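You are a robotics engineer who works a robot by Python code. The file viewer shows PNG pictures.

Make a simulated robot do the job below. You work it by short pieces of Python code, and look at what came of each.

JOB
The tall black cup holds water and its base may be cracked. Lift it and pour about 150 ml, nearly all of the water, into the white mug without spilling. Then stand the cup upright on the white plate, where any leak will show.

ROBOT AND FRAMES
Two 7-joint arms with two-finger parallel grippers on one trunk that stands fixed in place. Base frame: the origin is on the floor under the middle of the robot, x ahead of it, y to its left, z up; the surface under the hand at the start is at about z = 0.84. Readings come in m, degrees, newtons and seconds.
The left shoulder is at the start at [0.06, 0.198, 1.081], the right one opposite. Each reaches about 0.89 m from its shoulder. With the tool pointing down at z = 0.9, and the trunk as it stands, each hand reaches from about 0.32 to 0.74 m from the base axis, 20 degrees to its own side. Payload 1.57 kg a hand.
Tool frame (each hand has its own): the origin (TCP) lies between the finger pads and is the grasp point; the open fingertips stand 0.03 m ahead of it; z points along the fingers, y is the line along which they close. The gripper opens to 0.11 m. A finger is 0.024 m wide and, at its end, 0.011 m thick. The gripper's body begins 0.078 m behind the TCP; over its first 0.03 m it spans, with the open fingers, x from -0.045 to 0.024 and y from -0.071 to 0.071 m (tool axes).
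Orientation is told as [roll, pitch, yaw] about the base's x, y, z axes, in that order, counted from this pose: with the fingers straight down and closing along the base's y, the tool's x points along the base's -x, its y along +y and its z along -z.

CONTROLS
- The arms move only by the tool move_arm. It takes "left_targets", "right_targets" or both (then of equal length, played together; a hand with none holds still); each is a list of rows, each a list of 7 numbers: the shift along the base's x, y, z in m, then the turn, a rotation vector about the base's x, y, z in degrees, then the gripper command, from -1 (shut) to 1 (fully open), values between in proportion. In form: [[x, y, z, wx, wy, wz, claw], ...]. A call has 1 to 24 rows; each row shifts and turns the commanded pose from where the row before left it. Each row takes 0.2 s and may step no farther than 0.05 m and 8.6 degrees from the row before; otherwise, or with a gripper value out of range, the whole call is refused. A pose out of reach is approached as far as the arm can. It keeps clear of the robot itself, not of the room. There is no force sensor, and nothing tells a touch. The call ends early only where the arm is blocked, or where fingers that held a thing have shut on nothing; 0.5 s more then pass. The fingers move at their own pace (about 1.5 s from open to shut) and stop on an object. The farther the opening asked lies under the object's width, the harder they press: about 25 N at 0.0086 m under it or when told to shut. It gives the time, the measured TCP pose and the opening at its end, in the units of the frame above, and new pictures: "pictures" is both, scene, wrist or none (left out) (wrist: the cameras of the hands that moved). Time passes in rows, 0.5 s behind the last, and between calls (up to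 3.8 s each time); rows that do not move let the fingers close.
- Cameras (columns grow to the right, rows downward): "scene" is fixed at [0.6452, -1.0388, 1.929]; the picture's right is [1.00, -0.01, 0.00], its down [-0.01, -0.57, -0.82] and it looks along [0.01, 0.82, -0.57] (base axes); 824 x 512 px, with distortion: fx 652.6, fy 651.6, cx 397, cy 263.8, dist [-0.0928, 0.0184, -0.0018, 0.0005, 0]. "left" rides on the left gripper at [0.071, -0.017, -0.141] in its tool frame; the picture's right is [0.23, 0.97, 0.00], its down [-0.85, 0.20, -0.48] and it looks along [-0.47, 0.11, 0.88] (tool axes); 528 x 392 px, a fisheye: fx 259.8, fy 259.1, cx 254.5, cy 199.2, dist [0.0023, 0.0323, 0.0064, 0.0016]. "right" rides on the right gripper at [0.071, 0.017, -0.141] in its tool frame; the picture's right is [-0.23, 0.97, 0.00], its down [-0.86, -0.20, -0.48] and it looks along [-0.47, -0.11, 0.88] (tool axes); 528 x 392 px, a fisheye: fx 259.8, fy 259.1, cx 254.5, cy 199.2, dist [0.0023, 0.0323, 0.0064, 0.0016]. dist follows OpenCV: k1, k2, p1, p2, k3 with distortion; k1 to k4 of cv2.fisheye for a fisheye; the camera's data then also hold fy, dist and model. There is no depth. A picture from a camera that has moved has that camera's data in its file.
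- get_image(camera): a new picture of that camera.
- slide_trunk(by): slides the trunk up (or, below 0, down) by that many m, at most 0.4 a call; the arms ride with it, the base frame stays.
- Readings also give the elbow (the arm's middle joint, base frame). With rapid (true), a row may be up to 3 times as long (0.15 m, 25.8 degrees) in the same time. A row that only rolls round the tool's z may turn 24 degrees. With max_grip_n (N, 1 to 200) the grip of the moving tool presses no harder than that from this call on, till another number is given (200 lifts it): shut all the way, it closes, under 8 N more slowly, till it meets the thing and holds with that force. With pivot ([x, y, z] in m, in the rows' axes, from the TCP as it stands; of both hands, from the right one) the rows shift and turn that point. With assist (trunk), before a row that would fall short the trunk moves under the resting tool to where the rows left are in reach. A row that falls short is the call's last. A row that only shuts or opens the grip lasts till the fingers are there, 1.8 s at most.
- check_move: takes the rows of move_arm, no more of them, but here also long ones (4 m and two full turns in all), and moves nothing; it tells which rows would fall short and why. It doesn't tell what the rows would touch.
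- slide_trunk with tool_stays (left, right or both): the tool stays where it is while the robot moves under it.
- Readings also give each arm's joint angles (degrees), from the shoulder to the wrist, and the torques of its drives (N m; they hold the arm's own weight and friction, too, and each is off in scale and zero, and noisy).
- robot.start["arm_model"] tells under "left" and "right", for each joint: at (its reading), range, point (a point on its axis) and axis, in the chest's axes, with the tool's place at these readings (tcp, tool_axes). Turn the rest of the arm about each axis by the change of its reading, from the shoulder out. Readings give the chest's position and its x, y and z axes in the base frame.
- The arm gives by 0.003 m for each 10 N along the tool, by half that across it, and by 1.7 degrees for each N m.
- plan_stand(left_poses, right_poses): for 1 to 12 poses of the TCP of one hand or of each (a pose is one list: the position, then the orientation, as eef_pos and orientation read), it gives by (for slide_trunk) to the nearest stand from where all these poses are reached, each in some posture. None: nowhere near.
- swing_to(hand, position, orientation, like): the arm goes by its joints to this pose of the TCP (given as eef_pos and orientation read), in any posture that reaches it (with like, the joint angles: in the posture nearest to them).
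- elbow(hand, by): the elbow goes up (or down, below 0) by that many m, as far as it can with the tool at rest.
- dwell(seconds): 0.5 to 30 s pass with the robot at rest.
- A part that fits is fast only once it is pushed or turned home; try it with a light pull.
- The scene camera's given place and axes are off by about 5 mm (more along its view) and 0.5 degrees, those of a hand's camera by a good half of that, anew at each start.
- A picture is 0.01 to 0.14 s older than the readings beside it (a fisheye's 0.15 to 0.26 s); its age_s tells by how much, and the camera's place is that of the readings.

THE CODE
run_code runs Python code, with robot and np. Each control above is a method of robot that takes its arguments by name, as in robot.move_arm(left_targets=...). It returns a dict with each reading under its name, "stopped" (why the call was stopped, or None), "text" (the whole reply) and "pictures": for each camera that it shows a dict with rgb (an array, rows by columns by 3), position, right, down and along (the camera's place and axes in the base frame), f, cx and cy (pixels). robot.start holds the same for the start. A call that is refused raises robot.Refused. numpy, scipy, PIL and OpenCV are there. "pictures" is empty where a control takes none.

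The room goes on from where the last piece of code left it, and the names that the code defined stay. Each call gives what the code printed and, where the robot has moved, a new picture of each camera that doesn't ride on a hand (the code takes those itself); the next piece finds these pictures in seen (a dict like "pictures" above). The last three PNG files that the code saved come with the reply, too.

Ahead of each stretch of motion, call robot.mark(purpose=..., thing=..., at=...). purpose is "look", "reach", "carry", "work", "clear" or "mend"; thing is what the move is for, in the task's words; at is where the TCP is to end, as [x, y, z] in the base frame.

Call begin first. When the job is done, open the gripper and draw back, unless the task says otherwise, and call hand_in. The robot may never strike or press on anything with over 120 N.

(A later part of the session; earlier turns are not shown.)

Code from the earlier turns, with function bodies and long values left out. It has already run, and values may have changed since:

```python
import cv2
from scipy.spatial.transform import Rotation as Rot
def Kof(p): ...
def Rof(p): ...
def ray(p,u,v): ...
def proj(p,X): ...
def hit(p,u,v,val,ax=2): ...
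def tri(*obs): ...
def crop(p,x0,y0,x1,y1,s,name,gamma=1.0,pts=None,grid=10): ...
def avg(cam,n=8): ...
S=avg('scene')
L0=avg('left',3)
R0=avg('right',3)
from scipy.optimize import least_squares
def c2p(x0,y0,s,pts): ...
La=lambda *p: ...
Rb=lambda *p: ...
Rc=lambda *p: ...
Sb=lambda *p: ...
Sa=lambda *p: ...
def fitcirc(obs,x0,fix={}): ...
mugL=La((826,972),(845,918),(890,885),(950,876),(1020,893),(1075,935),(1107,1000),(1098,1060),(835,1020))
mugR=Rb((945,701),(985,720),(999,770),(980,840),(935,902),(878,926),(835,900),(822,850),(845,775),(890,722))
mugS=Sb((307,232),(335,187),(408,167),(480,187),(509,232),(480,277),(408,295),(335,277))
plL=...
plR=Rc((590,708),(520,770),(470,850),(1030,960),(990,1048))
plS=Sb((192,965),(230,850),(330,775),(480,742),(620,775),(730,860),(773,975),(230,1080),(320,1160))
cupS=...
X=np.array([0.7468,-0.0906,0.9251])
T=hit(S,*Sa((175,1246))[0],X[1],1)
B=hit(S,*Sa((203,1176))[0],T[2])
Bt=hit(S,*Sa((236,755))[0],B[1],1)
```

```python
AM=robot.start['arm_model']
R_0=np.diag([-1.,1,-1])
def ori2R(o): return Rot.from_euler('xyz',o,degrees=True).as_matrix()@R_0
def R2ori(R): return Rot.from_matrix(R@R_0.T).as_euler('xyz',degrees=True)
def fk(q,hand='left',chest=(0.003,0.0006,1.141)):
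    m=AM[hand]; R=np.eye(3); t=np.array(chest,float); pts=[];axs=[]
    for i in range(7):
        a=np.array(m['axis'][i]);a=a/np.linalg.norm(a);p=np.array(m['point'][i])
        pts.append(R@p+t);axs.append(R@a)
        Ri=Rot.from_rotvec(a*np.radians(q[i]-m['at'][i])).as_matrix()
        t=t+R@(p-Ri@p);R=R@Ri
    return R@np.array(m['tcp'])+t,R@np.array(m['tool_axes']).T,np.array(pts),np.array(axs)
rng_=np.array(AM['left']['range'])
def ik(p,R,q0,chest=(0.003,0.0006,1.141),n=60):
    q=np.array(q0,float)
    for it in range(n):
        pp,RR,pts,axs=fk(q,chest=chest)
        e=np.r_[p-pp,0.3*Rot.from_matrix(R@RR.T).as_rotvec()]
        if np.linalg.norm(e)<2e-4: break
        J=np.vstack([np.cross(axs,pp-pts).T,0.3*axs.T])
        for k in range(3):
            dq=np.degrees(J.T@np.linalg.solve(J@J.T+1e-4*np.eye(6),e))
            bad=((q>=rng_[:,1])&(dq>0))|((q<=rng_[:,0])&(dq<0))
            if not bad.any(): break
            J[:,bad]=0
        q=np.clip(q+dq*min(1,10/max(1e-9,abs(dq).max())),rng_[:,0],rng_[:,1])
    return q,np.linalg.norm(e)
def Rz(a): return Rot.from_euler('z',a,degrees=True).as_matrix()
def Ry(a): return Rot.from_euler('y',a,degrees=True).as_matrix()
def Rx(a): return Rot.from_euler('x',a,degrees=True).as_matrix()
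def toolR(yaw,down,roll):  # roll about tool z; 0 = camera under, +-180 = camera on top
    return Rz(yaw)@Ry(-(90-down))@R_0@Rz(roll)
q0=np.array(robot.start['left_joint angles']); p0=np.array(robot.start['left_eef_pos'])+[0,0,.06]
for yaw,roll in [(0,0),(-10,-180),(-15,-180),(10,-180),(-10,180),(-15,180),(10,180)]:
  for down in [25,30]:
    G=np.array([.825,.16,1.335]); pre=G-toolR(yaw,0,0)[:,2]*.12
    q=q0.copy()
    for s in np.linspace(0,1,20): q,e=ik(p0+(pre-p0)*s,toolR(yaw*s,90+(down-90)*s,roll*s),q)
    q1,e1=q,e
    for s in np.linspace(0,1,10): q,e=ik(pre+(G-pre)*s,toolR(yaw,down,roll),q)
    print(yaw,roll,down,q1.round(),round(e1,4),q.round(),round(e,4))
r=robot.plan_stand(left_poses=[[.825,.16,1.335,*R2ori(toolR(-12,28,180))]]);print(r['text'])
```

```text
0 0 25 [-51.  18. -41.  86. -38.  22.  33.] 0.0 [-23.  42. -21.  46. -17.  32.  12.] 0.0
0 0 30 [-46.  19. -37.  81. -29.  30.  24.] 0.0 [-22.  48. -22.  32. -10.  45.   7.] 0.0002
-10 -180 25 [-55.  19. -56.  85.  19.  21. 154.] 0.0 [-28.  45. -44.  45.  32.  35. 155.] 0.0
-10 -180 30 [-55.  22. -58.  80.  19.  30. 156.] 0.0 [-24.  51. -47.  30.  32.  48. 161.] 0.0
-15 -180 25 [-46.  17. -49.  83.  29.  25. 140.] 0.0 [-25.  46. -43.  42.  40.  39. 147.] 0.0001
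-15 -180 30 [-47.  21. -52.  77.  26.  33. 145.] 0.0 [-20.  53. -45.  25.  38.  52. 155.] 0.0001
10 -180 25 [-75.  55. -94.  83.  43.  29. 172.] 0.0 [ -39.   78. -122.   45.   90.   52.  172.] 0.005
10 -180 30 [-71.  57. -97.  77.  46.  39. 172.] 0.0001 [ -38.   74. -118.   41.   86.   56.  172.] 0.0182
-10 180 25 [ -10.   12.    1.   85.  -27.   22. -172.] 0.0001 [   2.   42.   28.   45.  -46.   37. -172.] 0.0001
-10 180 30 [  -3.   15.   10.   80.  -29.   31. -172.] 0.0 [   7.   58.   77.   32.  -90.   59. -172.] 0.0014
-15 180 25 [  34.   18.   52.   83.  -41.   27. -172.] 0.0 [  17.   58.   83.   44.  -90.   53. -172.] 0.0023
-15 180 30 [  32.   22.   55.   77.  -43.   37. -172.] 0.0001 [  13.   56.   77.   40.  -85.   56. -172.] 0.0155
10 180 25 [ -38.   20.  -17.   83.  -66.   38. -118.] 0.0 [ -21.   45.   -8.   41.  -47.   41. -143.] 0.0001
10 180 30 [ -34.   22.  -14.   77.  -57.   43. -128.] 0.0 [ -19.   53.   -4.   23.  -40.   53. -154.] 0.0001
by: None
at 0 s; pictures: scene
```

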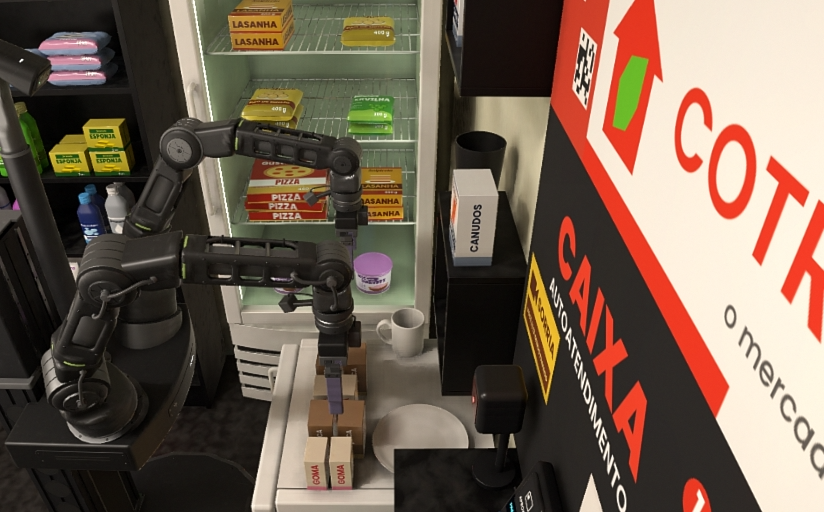

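```python
for yaw,roll in [(0,0),(-10,180)]:
  for down in [0,10,15,20,25,30]:
    r=robot.plan_stand(left_poses=[[.825,.16,1.33,*R2ori(toolR(yaw,down,roll))]]);print(yaw,roll,down,R2ori(toolR(yaw,down,roll)).round(),r['text'])
def mkrows(poses,start,claw):
    rows=[];p,R=start
    for i,(pp,RR) in enumerate(poses):
        c=claw[i] if np.ndim(claw) else claw
        rows.append([*map(float,pp-p),*map(float,Rot.from_matrix(RR@R.T).as_rotvec(degrees=True)),float(c)]);p,R=pp,RR
    return rows
st=(np.array(robot.start['left_eef_pos']),ori2R(robot.start['left_orientation']))
for yaw,roll in [(0,0),(-10,-180)]:
  for down in [20,25,30]:
    G=np.array([.825,.16,1.335-.06]); pre=G-toolR(yaw,0,0)[:,2]*.12
    poses=[(st[0]+(pre-st[0])*s,toolR(yaw*s,90+(down-90)*s,roll*s)) for s in [.25,.5,.75,1]]+[(G,toolR(yaw,down,roll))]
    r=robot.check_move(left_targets=mkrows(poses,st,1));print(yaw,roll,down,r['text'])
print(r.keys())
```

```text
solution.py:74: UserWarning: Gimbal lock detected. Setting third angle to zero since it is not possible to uniquely determine all angles.
0 0 0 [  0. -90.   0.] by: 0.0
0 0 10 [  0. -80.   0.] by: 0.0
0 0 15 [  0. -75.   0.] by: None
0 0 20 [  0. -70.   0.] by: None
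0 0 25 [  0. -65.   0.] by: None
0 0 30 [  0. -60.   0.] by: None
-10 180 0 [-170.   90.    0.] by: 0.0
-10 180 10 [  0.  80. 170.] by: 0.0
-10 180 15 [  0.  75. 170.] by: None
-10 180 20 [  0.  70. 170.] by: None
-10 180 25 [  0.  65. 170.] by: None
-10 180 30 [  0.  60. 170.] by: None
0 0 20 every row is in reach
0 0 25 every row is in reach
0 0 30 every row is in reach
-10 -180 20 every row is in reach
-10 -180 25 every row is in reach
-10 -180 30 every row is in reach
dict_keys(['stopped', 'text', 'every row is in reach', 'pictures'])
at 0 s; pictures: scene
```

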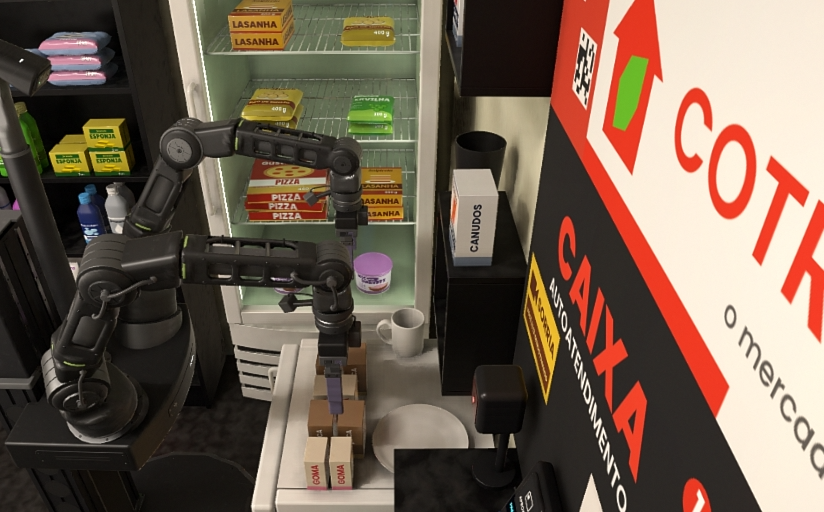

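```python
MUG=np.array([0.6825,0.1439,0.9378]); PL=np.array([0.701,-0.154,0.848])
def pourpose(lip,tilt,az,down,spin=0,dz=0.055,rr=0.05):
    # cup frame: z up the cup, tool comes along +x; lip on -y side
    Rc_=Rz(az)@Rx(tilt)
    tcp=lip+Rc_@np.array([0,rr,-dz])
    return tcp,Rc_@toolR(spin,down,-180)
from scipy.spatial.transform import Slerp
def interp(a,b,s):
    rv=Rot.from_matrix(b[1]@a[1].T).as_rotvec()
    return a[0]+(b[0]-a[0])*s,Rot.from_rotvec(rv*s).as_matrix()@a[1]
def simq(poses,start,q,chest=(0.003,0.0006,1.141),show=True):
    a=start
    for b in poses:
        for s in np.linspace(0,1,12)[1:]: q,e=ik(*interp(a,b,s),q,chest)
        if show: print('  ',b[0].round(3),q.round(),round(e,4),'elbow',fk(q,chest=chest)[2][3].round(2),'wrist',fk(q,chest=chest)[2][5].round(2))
        a=b
    return q
for down,yaw,az,spin in [(28,-10,0,-10),(28,-10,-5,-5)]:
    G=np.array([.825,.16,1.328]); pre=G-toolR(yaw,0,0)[:,2]*.12; Rg=toolR(yaw,down,-180)
    st2=(st[0]+[0,0,.06],st[1])
    poses=[(st2[0]+(pre-st2[0])*s,toolR(yaw*s,90+(down-90)*s,-180*s)) for s in [.25,.5,.75,1]]+[(G,Rg),(G+[0,0,.012],Rg),(np.array([.665,.19,1.34]),Rg),(np.array([.665,.21,1.1]),Rg)]
    lip=MUG+[0,.012,.02]
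    poses+=[pourpose(lip+[0,0,.04],45,az,down,spin),pourpose(lip+[0,0,.01],65,az,down,spin),pourpose(lip,88,az,down,spin),pourpose(lip+[0,0,.04],45,az,down,spin),(np.array([.665,.17,1.08]),toolR(-15,down,-180)),(np.array([.668,-.1,1.06]),toolR(-35,down,-180)),(PL+[0,0,.095],toolR(-35,down,-180))]
    r=robot.check_move(left_targets=mkrows(poses,st2,1));print(down,yaw,az,spin,r['text'])
    simq(poses,st2,q0)
```

```text
28 -10 0 -10 every row is in reach
   [0.589 0.195 1.191] [-40.  23. -39.  79.  -6.  69.  47.] 0.0 elbow [0.19 0.22 1.42] wrist [0.52 0.2  1.42]
   [0.628 0.19  1.237] [-49.  21. -47.  81.  -4.  55.  88.] 0.0 elbow [0.17 0.22 1.43] wrist [0.5  0.2  1.44]
   [0.667 0.186 1.282] [-55.  20. -55.  83.   3.  40. 126.] 0.0 elbow [0.16 0.22 1.44] wrist [0.49 0.21 1.45]
   [0.707 0.181 1.328] [-55.  21. -58.  83.  20.  25. 154.] 0.0 elbow [0.16 0.21 1.44] wrist [0.5  0.22 1.44]
   [0.825 0.16  1.328] [-27.  48. -47.  40.  33.  41. 158.] 0.0001 elbow [0.29 0.18 1.35] wrist [0.61 0.2  1.44]
   [0.825 0.16  1.34 ] [-26.  49. -47.  35.  33.  44. 159.] 0.0 elbow [0.3  0.18 1.34] wrist [0.61 0.2  1.45]
   [0.665 0.19  1.34 ] [-73.  13. -71.  91.   8.  25. 162.] 0.0001 elbow [0.12 0.24 1.44] wrist [0.45 0.23 1.45]
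   [0.665 0.21  1.1  ] [ 18.  17.  17. 116.   8. -13. 145.] 0.0 elbow [0.18 0.32 1.4 ] wrist [0.45 0.25 1.21]
   [0.682 0.23  0.994] [-12.  37. -13. 114.  32. -40. 100.] 0.0 elbow [0.27 0.24 1.36] wrist [0.47 0.18 1.1 ]
   [0.682 0.227 0.99 ] [-20.  45. -18. 112.  40. -51.  84.] 0.0001 elbow [0.29 0.2  1.35] wrist [0.47 0.14 1.07]
   [0.682 0.213 1.006] [-28.  52. -23. 109.  47. -63.  67.] 0.0001 elbow [0.3  0.15 1.33] wrist [0.47 0.1  1.05]
   [0.682 0.23  0.994] [-12.  37. -13. 114.  32. -40. 100.] 0.0 elbow [0.27 0.24 1.37] wrist [0.47 0.18 1.1 ]
   [0.665 0.17  1.08 ] [ 18.  21.  20. 116.   3. -15. 147.] 0.0 elbow [0.2  0.32 1.39] wrist [0.46 0.23 1.19]
   [ 0.668 -0.1    1.06 ] [-12.  42.  13. 101.  16. -14. 135.] 0.0 elbow [0.29 0.22 1.35] wrist [0.49 0.02 1.17]
   [ 0.701 -0.154  0.943] [-11.  65.  15.  84.  10. -20. 135.] 0.0 elbow [0.35 0.17 1.26] wrist [ 0.53 -0.03  1.06]
28 -10 -5 -5 every row is in reach
   [0.589 0.195 1.191] [-40.  23. -39.  79.  -6.  69.  47.] 0.0 elbow [0.19 0.22 1.42] wrist [0.52 0.2  1.42]
   [0.628 0.19  1.237] [-49.  21. -47.  81.  -4.  55.  88.] 0.0 elbow [0.17 0.22 1.43] wrist [0.5  0.2  1.44]
   [0.667 0.186 1.282] [-55.  20. -55.  83.   3.  40. 126.] 0.0 elbow [0.16 0.22 1.44] wrist [0.49 0.21 1.45]
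   [0.707 0.181 1.328] [-55.  21. -58.  83.  20.  25. 154.] 0.0 elbow [0.16 0.21 1.44] wrist [0.5  0.22 1.44]
   [0.825 0.16  1.328] [-27.  48. -47.  40.  33.  41. 158.] 0.0001 elbow [0.29 0.18 1.35] wrist [0.61 0.2  1.44]
   [0.825 0.16  1.34 ] [-26.  49. -47.  35.  33.  44. 159.] 0.0 elbow [0.3  0.18 1.34] wrist [0.61 0.2  1.45]
   [0.665 0.19  1.34 ] [-73.  13. -71.  91.   8.  25. 162.] 0.0001 elbow [0.12 0.24 1.44] wrist [0.45 0.23 1.45]
   [0.665 0.21  1.1  ] [ 18.  17.  17. 116.   8. -13. 145.] 0.0 elbow [0.18 0.32 1.4 ] wrist [0.45 0.25 1.21]
   [0.689 0.23  0.994] [ -8.  38.  -9. 114.  25. -44. 103.] 0.0 elbow [0.28 0.25 1.36] wrist [0.47 0.18 1.09]
   [0.689 0.227 0.99 ] [-15.  46. -14. 112.  31. -57.  89.] 0.0001 elbow [0.3  0.21 1.34] wrist [0.47 0.15 1.06]
   [0.687 0.212 1.006] [-23.  53. -19. 110.  36. -69.  73.] 0.0001 elbow [0.31 0.17 1.32] wrist [0.46 0.12 1.03]
   [0.689 0.23  0.994] [ -8.  38.  -9. 114.  25. -44. 103.] 0.0 elbow [0.28 0.25 1.36] wrist [0.47 0.18 1.09]
   [0.665 0.17  1.08 ] [ 18.  21.  20. 116.   3. -15. 147.] 0.0 elbow [0.2  0.32 1.39] wrist [0.46 0.23 1.19]
   [ 0.668 -0.1    1.06 ] [-12.  42.  13. 101.  16. -14. 135.] 0.0 elbow [0.29 0.22 1.35] wrist [0.49 0.02 1.17]
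   [ 0.701 -0.154  0.943] [-11.  65.  15.  84.  10. -20. 135.] 0.0 elbow [0.35 0.17 1.26] wrist [ 0.53 -0.03  1.06]
at 0 s; pictures: scene
```

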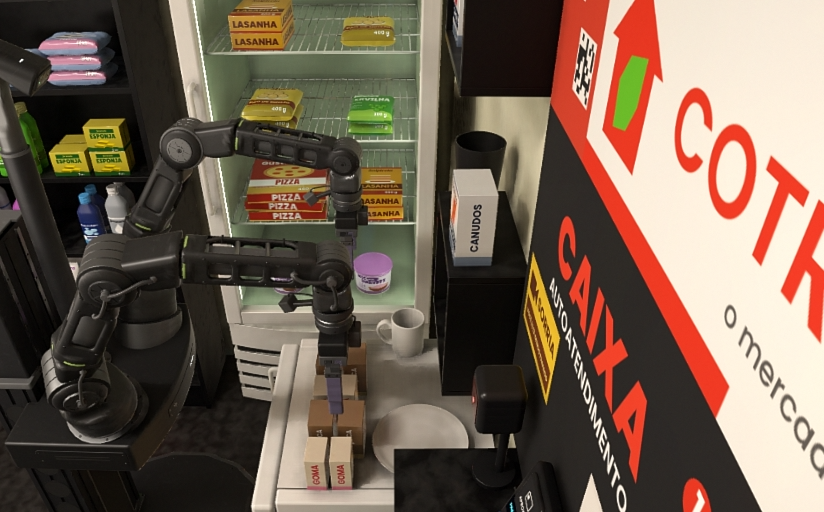

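```python
def state(r,h='left'): return np.array(r[h+'_eef_pos']),ori2R(r[h+'_orientation'])
PRE=np.array([.685,.185,1.335])
robot.mark(purpose='reach',thing='tall black cup',at=PRE.tolist())
r=robot.slide_trunk(by=0.06); print(r['text'])
st=state(r)
poses=[(st[0]+(PRE-st[0])*s,toolR(-10*s,90+(28-90)*s,-180*s)) for s in np.linspace(0,1,25)[1:]]
rows=mkrows(poses,st,1); print(np.linalg.norm(np.array(rows)[:,3:6],axis=1).max())
c=robot.check_move(left_targets=rows); print(c['text'])
if 'every row is in reach' in c['text']:
    r=robot.move_arm(left_targets=rows); print(r['text'])
    CMD=poses[-1]
    L1=avg('left',6)
    crop(L1,0,0,528,392,3,'a.png',0.6,grid=20)
```

```text
clock: 1.3
left_eef_pos: [0.5489, 0.1983, 1.1447]
left_orientation: [0.1, 0.2, 0.0]
left_finger_gap: 0.1101
left_joint angles: [-31.8, 26.8, -31.3, 77.8, -6.6, 80.1, 4.4]
left_joint torques: [-4.45, -12.43, -0.05, -8.29, 0.02, 0.16, -0.17]
left_elbow: [0.2114, 0.219, 1.4142]
right_eef_pos: [0.5497, -0.1974, 1.144]
right_orientation: [0.1, 0.1, 0.0]
right_finger_gap: 0.11
right_joint angles: [-24.9, 25.3, -21.1, 77.8, -11.3, 80.6, 7.6]
right_joint torques: [-4.51, -12.93, 1.61, -6.07, -0.04, 0.13, 0.03]
right_elbow: [0.2129, -0.2347, 1.4096]
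trunk travel left (down, up): [-0.589, 0.001]
chest position: [0.0024, -0.001, 1.1416]
chest axes: [[1.0, 0.0, -0.0021], [0.0, 1.0, 0.0], [0.0021, 0.0, 1.0]]
7.747862008121229
every row is in reach
clock: 7.1
left_eef_pos: [0.6849, 0.1845, 1.3359]
left_orientation: [0.0, 61.6, 170.0]
left_finger_gap: 0.1101
left_joint angles: [-61.7, 15.7, -60.9, 87.0, 9.9, 25.3, 161.4]
left_joint torques: [-3.27, -5.65, 0.1, -9.01, 0.15, -0.98, -0.18]
left_elbow: [0.135, 0.2308, 1.4423]
right_eef_pos: [0.5497, -0.1986, 1.1447]
right_orientation: [0.1, 0.1, 0.0]
right_finger_gap: 0.11
right_joint angles: [-24.9, 25.3, -21.0, 77.5, -11.3, 80.8, 7.6]
right_joint torques: [-4.13, -12.47, 1.42, -5.89, 0.01, 0.06, 0.01]
right_elbow: [0.2139, -0.2364, 1.405]
left joints allow a turn about the tool's z of: [360.0, -40.0]
trunk travel left (down, up): [-0.589, 0.001]
chest position: [0.0022, -0.0002, 1.1395]
chest axes: [[1.0, 0.0, -0.0017], [0.0, 1.0, 0.0], [0.0017, 0.0, 1.0]]
at 7 s; pictures: scene, a.png
```

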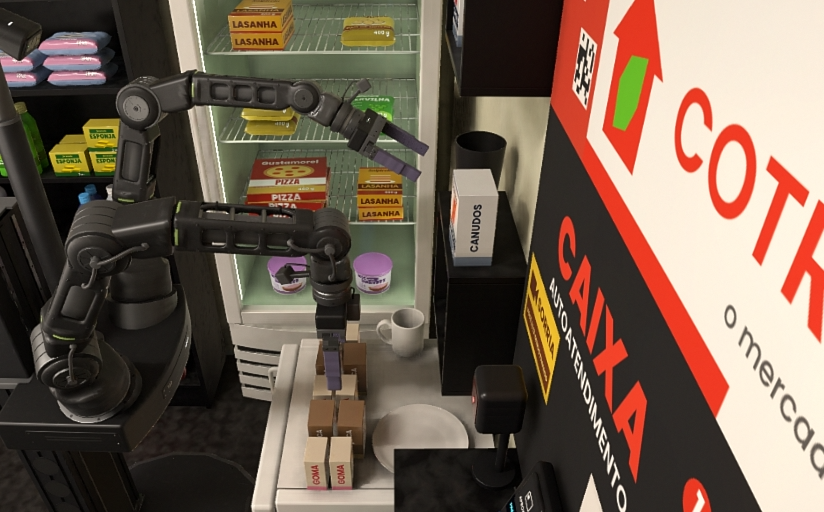

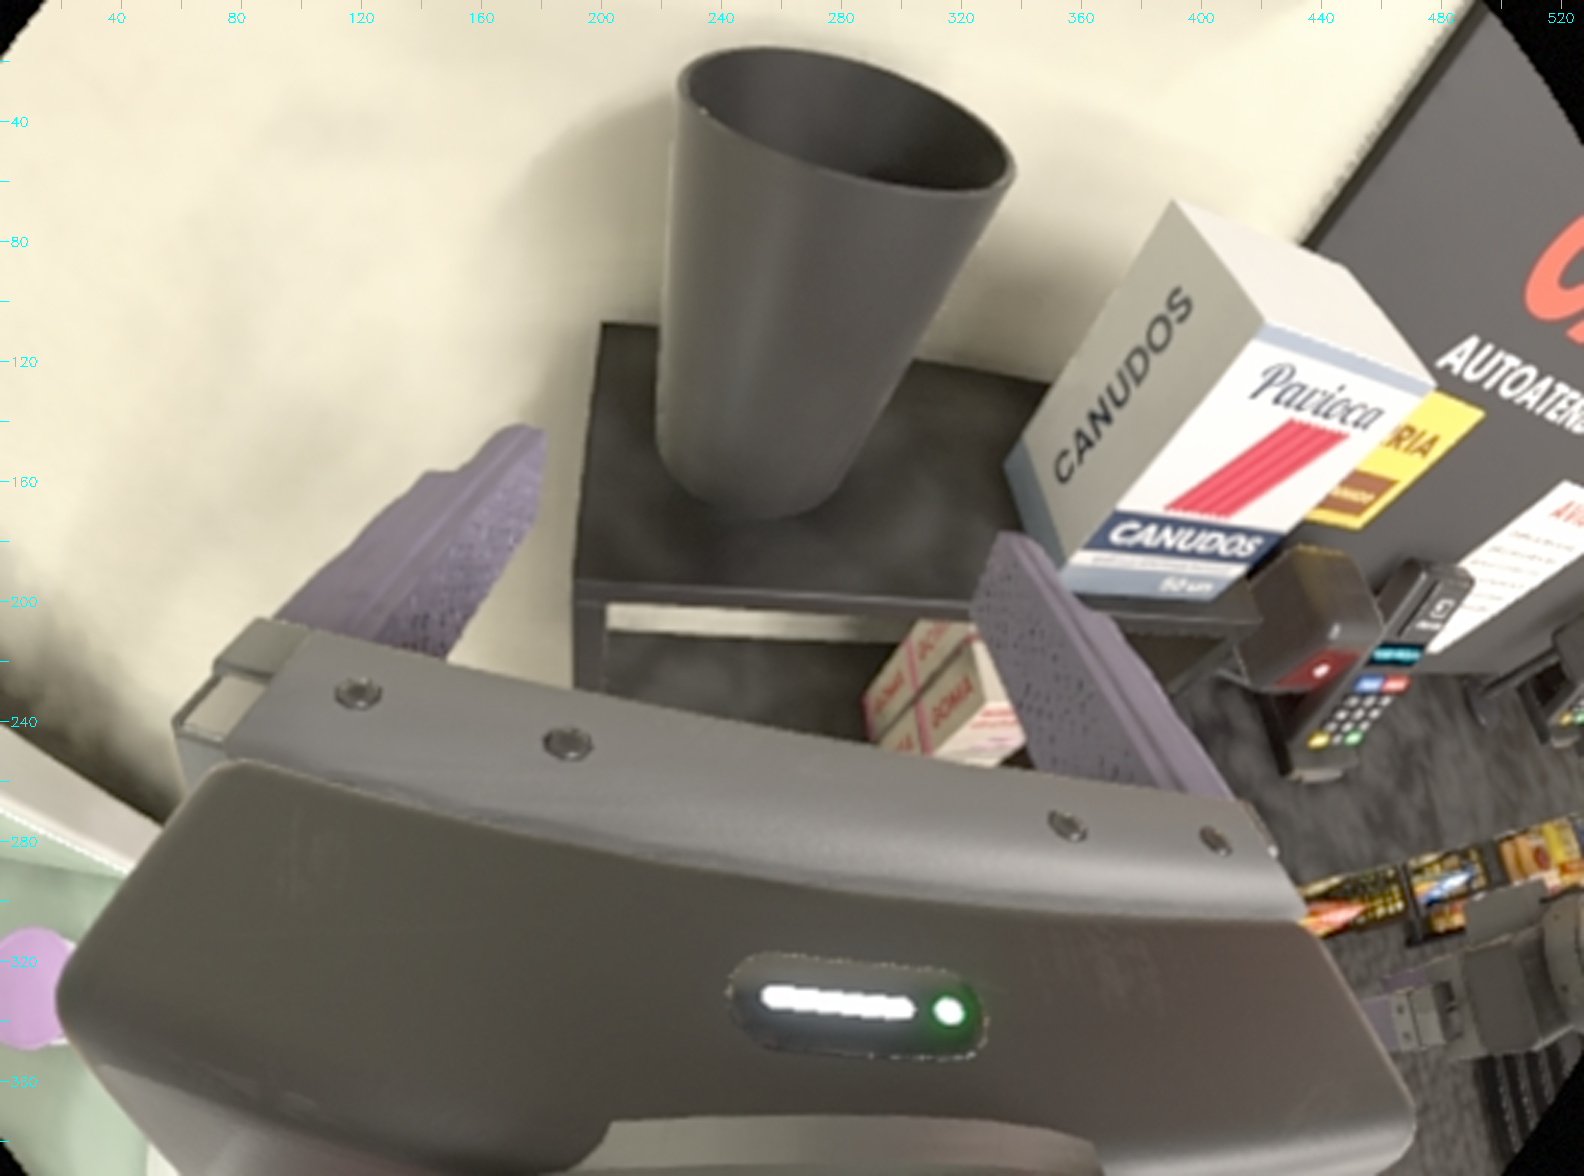

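```python
A3=lambda *p:c2p(0,0,3,p)
cupL=A3((677,85),(697,58),(760,46),(830,54),(900,77),(965,113),(1002,146),(1017,174),(995,196),(945,199),(870,189),(790,166),(720,130))
print('rim',fitcirc([(S,cupS),(L1,cupL)],[.825,.16,1.385,.05]))
print('shelf far front',tri((S,*Sa((113,729))[0]),(L1,*A3((575,578))[0])))
print('shelf far back',tri((S,*Sa((512,729))[0]),(L1,*A3((601,321))[0])))
print('box',tri((S,*Sa((199,595))[0]),(L1,*A3((1264,322))[0])),tri((S,*Sa((423,593))[0]),(L1,*A3((1173,200))[0])),tri((S,*Sa((236,755))[0]),(L1,*A3((1437,384))[0])))
crop(L1,190,0,370,210,6,'a.png',0.5)
print(L1['position'])
```

```text
rim (array([0.8213, 0.1592, 1.3823, 0.0511]), np.float64(1.3725618287852868))
shelf far front (array([0.7501, 0.2267, 1.2348]), [0.0007, 0.0007])
shelf far back (array([0.8973, 0.2278, 1.2329]), [0.0012, 0.0012])
box (array([0.7584, 0.0402, 1.3822]), [0.0022, 0.0022]) (array([0.8272, 0.0393, 1.3825]), [0.0026, 0.0026]) (array([ 0.7608, -0.0594,  1.382 ]), [0.0019, 0.0019])
[0.5993 0.2154 1.4645]
at 7 s; pictures: a.png
```

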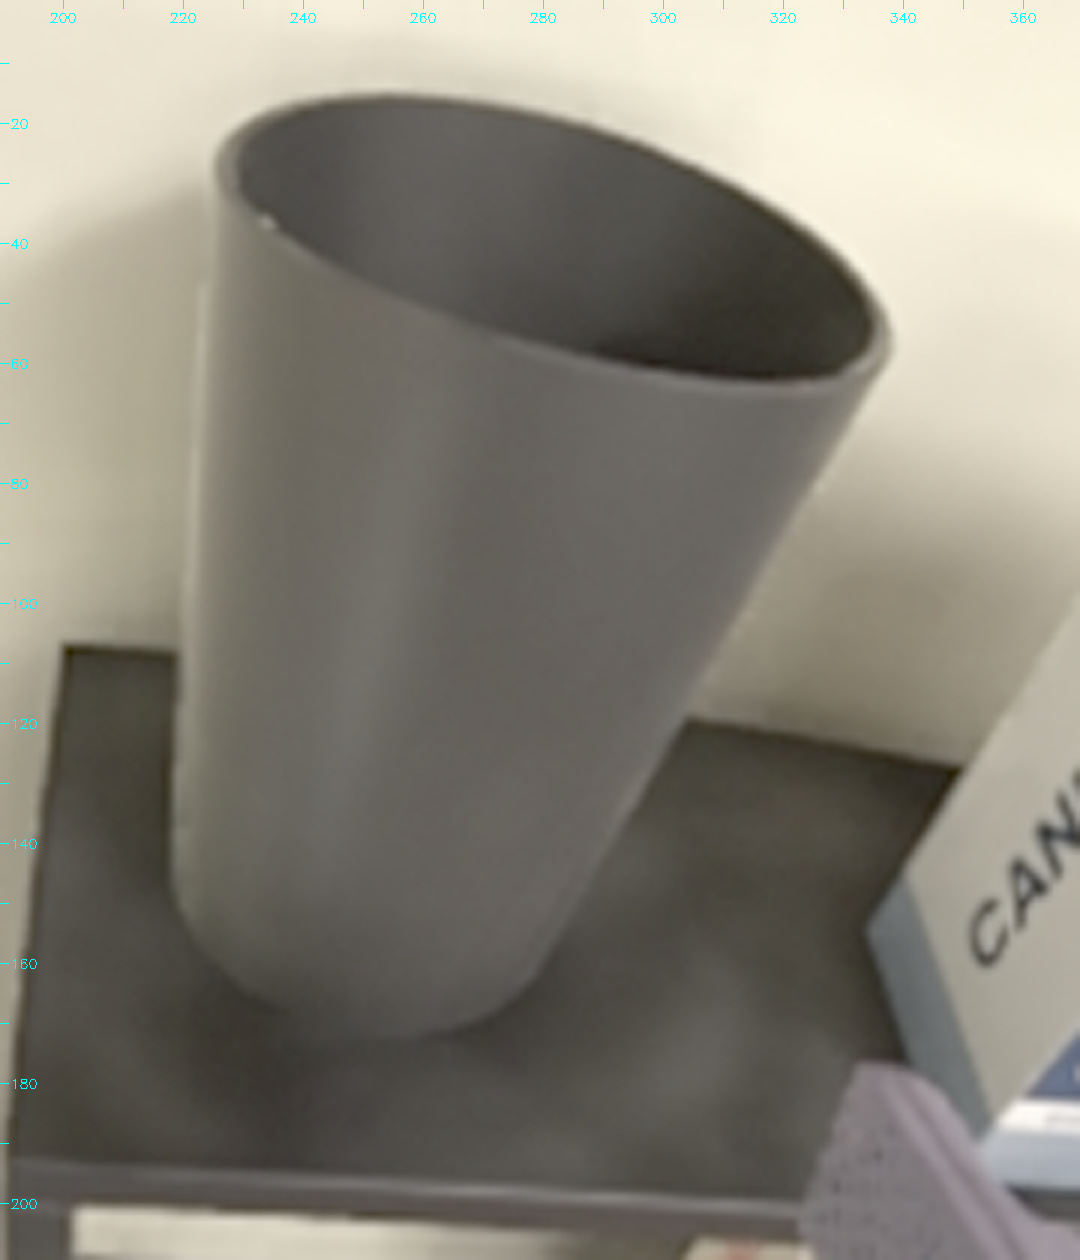

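```python
A6=lambda *p:c2p(190,0,6,p)
cupL=A6((216,168),(240,124),(300,100),(390,93),(500,104),(620,138),(740,195),(830,258),(876,305),(892,345))
baseL=A6((174,890),(192,935),(230,978),(280,1012),(350,1036),(420,1038),(485,1018),(535,975))
sideL=A6((209,230),(199,400),(190,550),(177,700),(172,830),(850,435),(790,525),(700,692),(620,840),(570,925))
S1=avg('scene')
crop(S1,330,70,450,200,8,'a.png',0.7)
crop(L1,130,120,380,260,6,'b.png',0.7)
T1=state(r)
for y in [-.055,.055]:
  for x in [-.012,.012]:
    X=T1[0]+T1[1]@np.array([x,y,.03]); print(x,y,X,proj(L1,X),proj(S1,X))
```

```text
-0.012 -0.055 [0.7148 0.2351 1.3111] [[176.1776 173.7871]] [[422.6719 158.1392]]
0.012 -0.055 [0.7261 0.2331 1.3322] [[179.7815 142.8508]] [[428.2119 149.5266]]
-0.012 0.055 [0.6957 0.1267 1.3111] [[319.5158 203.4217]] [[415.5391 181.9035]]
0.012 0.055 [0.707  0.1248 1.3322] [[330.1913 175.6479]] [[421.3944 172.9237]]
at 7 s; pictures: a.png, b.png
```

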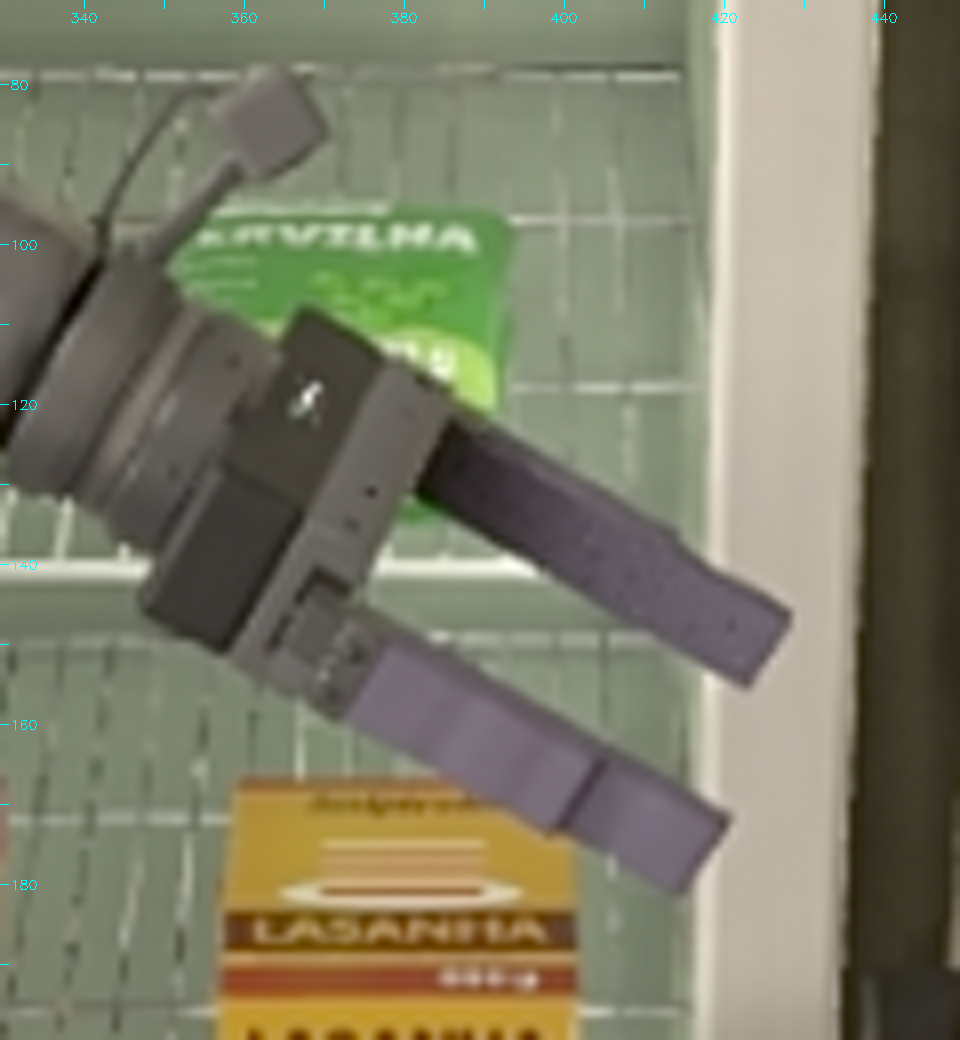

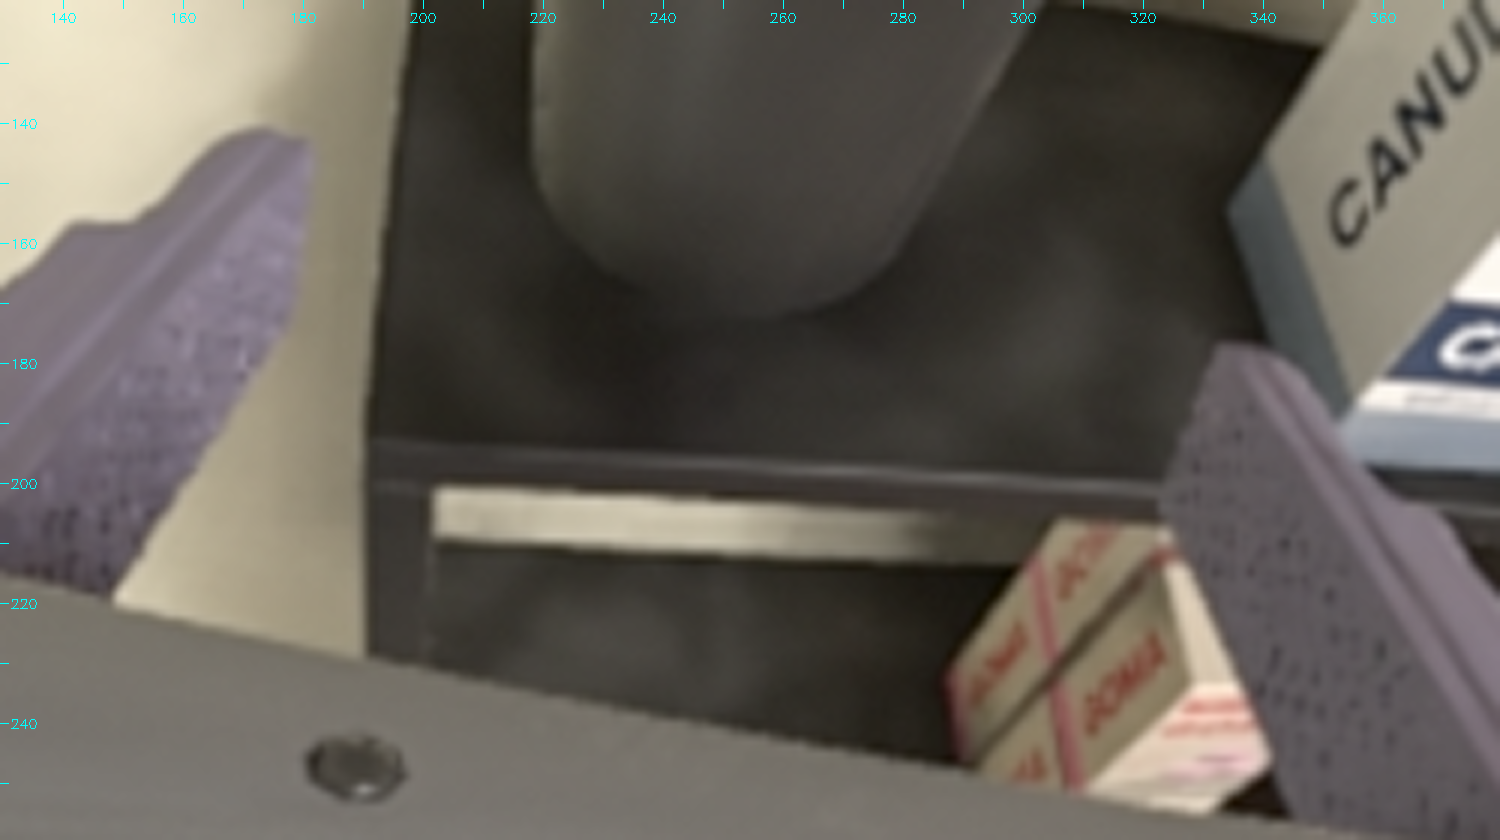

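```python
def corr(p,c):
    q=dict(p); R=Rof(p); U,_,Vt=np.linalg.svd(R); R=U@Vt
    q['position']=np.array(p['position'])+R.T@c[:3]
    R2=Rot.from_rotvec(c[3:]).as_matrix()@R
    q['right'],q['down'],q['along']=R2
    return q
VIEW={'S':(S,0),'L0':(L0,1),'R0':(R0,2),'L1':(L1,1)}
S8=lambda *p:c2p(330,70,8,p); B6=lambda *p:c2p(130,120,6,p)
PTS={'b1':[('L0',La((654,612))),('R0',Rb((738,567))),('S',Sb((156,377)))],
'b2':[('L0',La((427,579))),('R0',Rb((523,606))),('S',Sb((152,507)))],
'b3':[('L0',La((976,582))),('R0',Rb((921,460)))],
'b4':[('L0',La((379,488))),('R0',Rb((429,539)))],
'b5':[('L0',La((137,532))),('R0',Rb((136,679))),('S',Sb((147,722)))],
'b6':[('L0',La((1036,220))),('R0',Rb((924,151)))],
'shelfbn':[('S',Sb((612,694))),('L0',La((303,991)))],
'shelfff':[('S',Sa((113,729))),('L1',A3((575,578)))],
'shelffb':[('S',Sa((512,729))),('L1',A3((601,321)))],
'c1':[('S',Sa((199,595))),('L1',A3((1264,322)))],'c2':[('S',Sa((423,593))),('L1',A3((1173,200)))],'c3':[('S',Sa((236,755))),('L1',A3((1437,384)))],
'counter':[('S',Sb((326,1014))),('R0',Rc((507,945)))]}
tp=lambda T,v:T[0]+T[1]@np.array(v)
KN=[('S',tp(T1,[.012,-.0555,.03]),S8((793,621))),('S',tp(T1,[-.012,-.055,.03]),S8((749,691))),('S',tp(T1,[-.012,.064,.03]),S8((682,897))),
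('L1',tp(T1,[.012,-.055,.03]),B6((312,139))),('L1',tp(T1,[.012,.055,.03]),B6((1219,342))),('L1',tp(T1,[-.012,-.055,.03]),B6((296,322))),('L1',tp(T1,[-.012,.055,.03]),B6((1157,505)))]
CIR={'mug':[('L0',mugL),('R0',mugR),('S',mugS)],'plate':[('L0',plL),('R0',plR),('S',plS)],'cup':[('S',cupS),('L1',cupL)]}
th_=np.linspace(0,2*np.pi,361)
def sdist(q,pts):
    out=[]
    a=q[:-1];d=q[1:]-q[:-1];dd=(d**2).sum(1)+1e-12
    for u in pts:
        w=np.array(u)-a;t=np.clip((w*d).sum(1)/dd,0,1);e=w-d*t[:,None];n=np.hypot(*e.T);i=n.argmin()
        out.append(n[i]*np.sign(d[i,0]*e[i,1]-d[i,1]*e[i,0]))
    return np.array(out)
def circ(c): return np.c_[c[0]+c[3]*np.cos(th_),c[1]+c[3]*np.sin(th_),np.full_like(th_,c[2])]
def coneres(p,pts,c,zb,rb):
    out=[];zs=np.linspace(zb,c[2],300)
    for u,v in pts:
        o,d=ray(p,u,v);X=o+np.outer((zs-o[2])/d[2],d)
        g=np.hypot(X[:,0]-c[0],X[:,1]-c[1])-(rb+(c[3]-rb)*(zs-zb)/(c[2]-zb));out.append(g.min()*900)
    return np.array(out)
def res(x,verbose=False):
    cs=x[:18].reshape(3,6);V={k:corr(p,cs[i]) for k,(p,i) in VIEW.items()}
    out=[cs[0]/[.005,.005,.008,.008,.008,.008]*.5,cs[1]/[.003,.003,.003,.005,.005,.005]*.5,cs[2]/[.003,.003,.003,.005,.005,.005]*.5]
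    for n,ob in PTS.items():
        X,_=tri(*[(V[k],*u[0]) for k,u in ob]); e=np.concatenate([proj(V[k],X)[0]-u[0] for k,u in ob]);out.append(e)
        if verbose: print(n,X,e.round(1))
    for k,X,u in KN:
        out.append(proj(V[k],X)[0]-u[0])
        if verbose: print(k,out[-1].round(1))
    for i,(n,ob) in enumerate(CIR.items()):
        c=x[18+4*i:22+4*i]
        for k,u in ob:
            out.append(sdist(proj(V[k],circ(c)),u))
            if verbose: print(n,c,k,out[-1].round(1))
    c=x[26:30]
    out.append(sdist(proj(V['L1'],circ([c[0],c[1],x[30],x[31]])),baseL))
    out.append(coneres(V['L1'],sideL,c,x[30],x[31]))
    if verbose: print('base',x[30:32],out[-2].round(1),out[-1].round(1));print(cs)
    return np.concatenate(out)
x0=np.r_[np.zeros(18),.6825,.1439,.9378,.0403,.7012,-.1539,.8628,.0988,.8213,.1592,1.3823,.051,1.233,.037]
sol=least_squares(res,x0,x_scale=.003); _=res(sol.x,True); CS=sol.x[:18].reshape(3,6)
```

```text
b1 [0.587  0.0512 0.9393] [ 0.1  0.6 -0.2 -0.1 -0.2 -0. ]
b2 [ 0.5885 -0.0175  0.9381] [-0.1 -0.2  0.1 -0.   0.1  0. ]
b3 [0.5671 0.1289 0.9297] [-0.   0.1 -0.  -0.1]
b4 [ 0.5696 -0.0397  0.9291] [-0.1  0.3 -0.1 -0.3]
b5 [ 0.5893 -0.1228  0.9387] [ 0.2  0.3 -0.1  0.3 -0.3  0. ]
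b6 [0.4814 0.1271 0.929 ] [ 0.  -0.1  0.   0.1]
shelfbn [ 0.7502 -0.095   0.922 ] [-0.1  0.1  0.   0.2]
shelfff [0.7512 0.2281 1.2289] [ 0.4 -0.3  0.2  0.9]
shelffb [0.8989 0.2296 1.228 ] [ 0.2 -0.2  0.1  0.4]
c1 [0.7601 0.0394 1.3792] [ 0.  -0.   0.   0.1]
c2 [0.829  0.0396 1.3795] [-0.1  0.2 -0.  -0.4]
c3 [ 0.763  -0.0616  1.3796] [ 0.1 -0.1  0.   0.2]
counter [ 0.6509 -0.2304  0.9182] [ 0.2 -0.2 -0.2 -0.3]
S [ 0.  -0.2]
S [-0.  -0.3]
S [ 0.3 -0.3]
L1 [ 0.8 -0.3]
L1 [ 0.  -0.3]
L1 [-0.4  0.2]
L1 [-0.6  0.2]
mug [0.6831 0.1421 0.9341 0.0399] L0 [-0.1  0.4  0.3 -0.  -0.1 -0.2 -0.1 -0.  -0.5]
mug [0.6831 0.1421 0.9341 0.0399] R0 [-0.  -0.1 -0.   0.   0.7  0.3 -0.8  0.2  0.6  0.5]
mug [0.6831 0.1421 0.9341 0.0399] S [-0.4 -0.2  0.1  0.3  0.3 -0.1 -0.4 -0.2]
plate [ 0.7047 -0.16    0.8591  0.1   ] L0 [ 0.3 -0.4 -0.4 -0.3 -0.1  0.4 -0.   0.5  0.7 -0.5 -0.5 -0.7]
plate [ 0.7047 -0.16    0.8591  0.1   ] R0 [ 0.5 -0.1 -0.1 -0.4  0.2]
plate [ 0.7047 -0.16    0.8591  0.1   ] S [ 0.1  0.4 -0.   0.3 -0.1 -0.2 -0.   0.1  0.3]
cup [0.8247 0.1601 1.3799 0.0513] S [-0.6 -0.5 -0.   0.   0.1 -0.2 -0.  -0.1 -0.3 -0.4 -0.3 -0.4]
cup [0.8247 0.1601 1.3799 0.0513] L1 [-0.1  0.3  0.5  0.5  0.5 -0.  -0.9 -1.2 -0.5  0.5]
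base [1.2309 0.0412] [-0.2 -0.2 -0.2  0.1  0.4  0.1 -0.4 -0.7] [ 0.2 -0.2 -0.4  0.3  0.1  0.9 -0.2  0.2  0.6  0.3]
[[ 0.0037  0.0025 -0.004   0.0026  0.0025  0.0049]
 [-0.0018 -0.0004  0.0003  0.0019 -0.0004  0.006 ]
 [-0.002  -0.0019  0.0003 -0.0025  0.0024  0.0018]]
at 7 s; pictures: none, as the robot has not moved
```

```python
CUP=sol.x[26:30].copy(); MUG=sol.x[18:22].copy(); PLT=sol.x[22:26].copy()
def ease(s): return s*s*(3-2*s)
def brief(r):
    print('stopped',r['stopped'],'t',r['clock'],r['left_eef_pos'],r['left_orientation'],'gap',r['left_finger_gap'],'\n q',r['left_joint angles'],'tau',r['left_joint torques'],'chest',r['chest position'])
def go(poses,claw,right=None,**kw):
    global CMD,r
    rows=mkrows(poses,CMD,claw)
    a=dict(left_targets=rows)
    if right is not None: a['right_targets']=right
    c=robot.check_move(**a)
    if 'every row is in reach' not in c['text']: print('NOT MOVED',c['text']); return False
    r=robot.move_arm(**a,**kw); CMD=poses[-1]; brief(r)
    s=state(r); print(' err',(s[0]-CMD[0]).round(4),Rot.from_matrix(s[1]@CMD[1].T).as_rotvec(degrees=True).round(2))
    if r['stopped']: print(r['text'])
    return not r['stopped']
G=np.array([CUP[0]-.001,CUP[1],1.324]); Rg=toolR(-10,28,-180)
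robot.mark(purpose='reach',thing='tall black cup',at=G.tolist())
go([interp(CMD,(G,Rg),ease(s)) for s in np.linspace(0,1,12)[1:]],1)
L2=avg('left',6); T2=state(r)
pts=np.vstack([proj(corr(L2,CS[1]),circ(CUP)[::4])])
crop(L2,0,0,528,392,3,'a.png',0.5,grid=20,pts=pts)
```

```text
stopped None t 9.8 [0.8217, 0.1598, 1.3228] [0.0, 61.6, 170.0] gap 0.1101 
 q [-28.0, 45.6, -43.8, 43.3, 29.2, 38.7, 158.0] tau [-5.86, -16.81, -1.3, -8.49, 0.39, -1.05, -0.24] chest [0.0034, 0.0005, 1.139]
 err [-0.002  -0.0003 -0.0012] [0.07 0.39 0.  ]
at 10 s; pictures: scene, a.png
```

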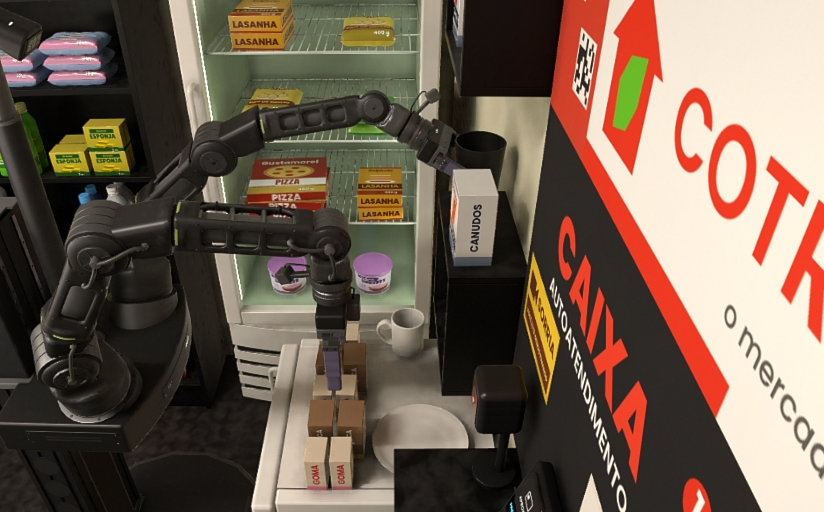

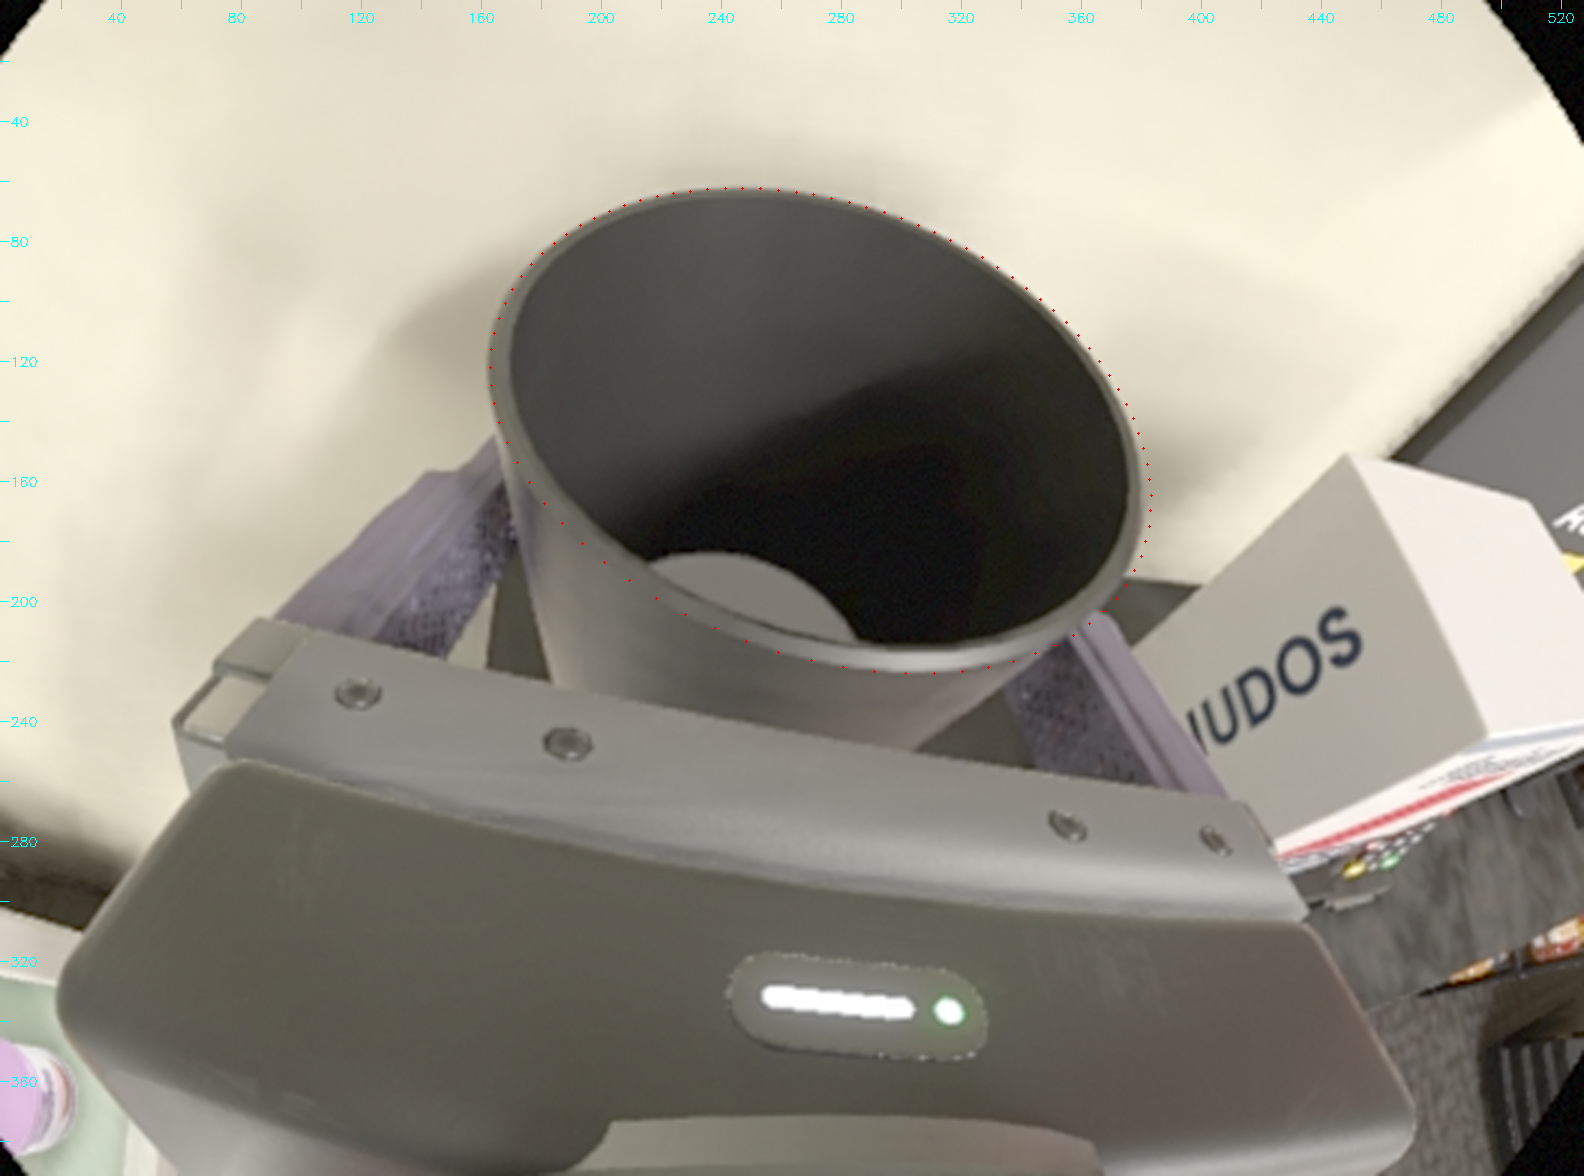

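```python
L2c=corr(L2,CS[1])
rimO=A3((487,370),(505,303),(560,241),(640,202),(740,187),(850,202),(950,238),(1040,301),(1105,375),(1140,450),(1145,520),(1125,577))
rimI=A3((511,365),(530,290),(600,226),(740,194),(880,218),(1000,280),(1090,375),(1128,480),(1105,565),(1030,628),(930,648),(820,638),(700,595),(600,525),(535,440))
cO=fitcirc([(L2c,rimO)],CUP,{3:CUP[3]});print(cO); print(fitcirc([(L2c,rimO),(corr(L1,CS[1]),cupL),(corr(S,CS[0]),cupS)],CUP))
cO=fitcirc([(L2c,rimO)],CUP,{2:CUP[2]});print(cO)
cI=fitcirc([(L2c,rimI)],CUP,{2:CUP[2]});print(cI)
wat=A3((655,562),(715,551),(770,561),(815,590),(852,632))
for rr in [.039,.040,.041,.042]:
    out=[]
    for u,v in wat:
        o,d=ray(L2c,u,v); zs=np.linspace(1.2,1.32,1200); X=o+np.outer((zs-o[2])/d[2],d); g=np.hypot(X[:,0]-cI[0][0],X[:,1]-cI[0][1])-rr
        i=np.where(g<0)[0][0]; out.append(zs[i])
    print(rr,np.array(out))
robot.mark(purpose='reach',thing='tall black cup',at=G.tolist())
go([CMD],-1,max_grip_n=22)
L3=avg('left',6); T3=state(r)
crop(L3,120,40,420,260,5,'a.png',0.5,grid=20,pts=proj(corr(L3,CS[1]),circ(cO[0])[::4]))
```

```text
(array([0.8253, 0.1605, 1.3795, 0.0513]), np.float64(0.48234463471111505))
(array([0.825 , 0.1606, 1.3798, 0.0511]), np.float64(0.4594816696575374))
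(array([0.8248, 0.1607, 1.3799, 0.051 ]), np.float64(0.48234487853025254))
(array([0.8247, 0.1608, 1.3799, 0.0479]), np.float64(0.6624951323376297))
0.039 [1.2746 1.2751 1.2754 1.2738 1.2738]
0.04 [1.2729 1.2737 1.274  1.2724 1.2721]
0.041 [1.2712 1.2723 1.2727 1.271  1.2704]
0.042 [1.2695 1.2709 1.2714 1.2696 1.2687]
stopped None t 10.9 [0.822, 0.1596, 1.323] [-0.1, 61.6, 170.0] gap 0.095 
 q [-27.9, 45.8, -43.8, 42.8, 29.2, 39.0, 158.2] tau [-5.82, -16.94, -1.77, -8.72, 0.35, -0.96, -0.2] chest [0.0034, 0.0006, 1.139]
 err [-0.0017 -0.0005 -0.001 ] [0.12 0.39 0.09]
at 11 s; pictures: scene, a.png
```

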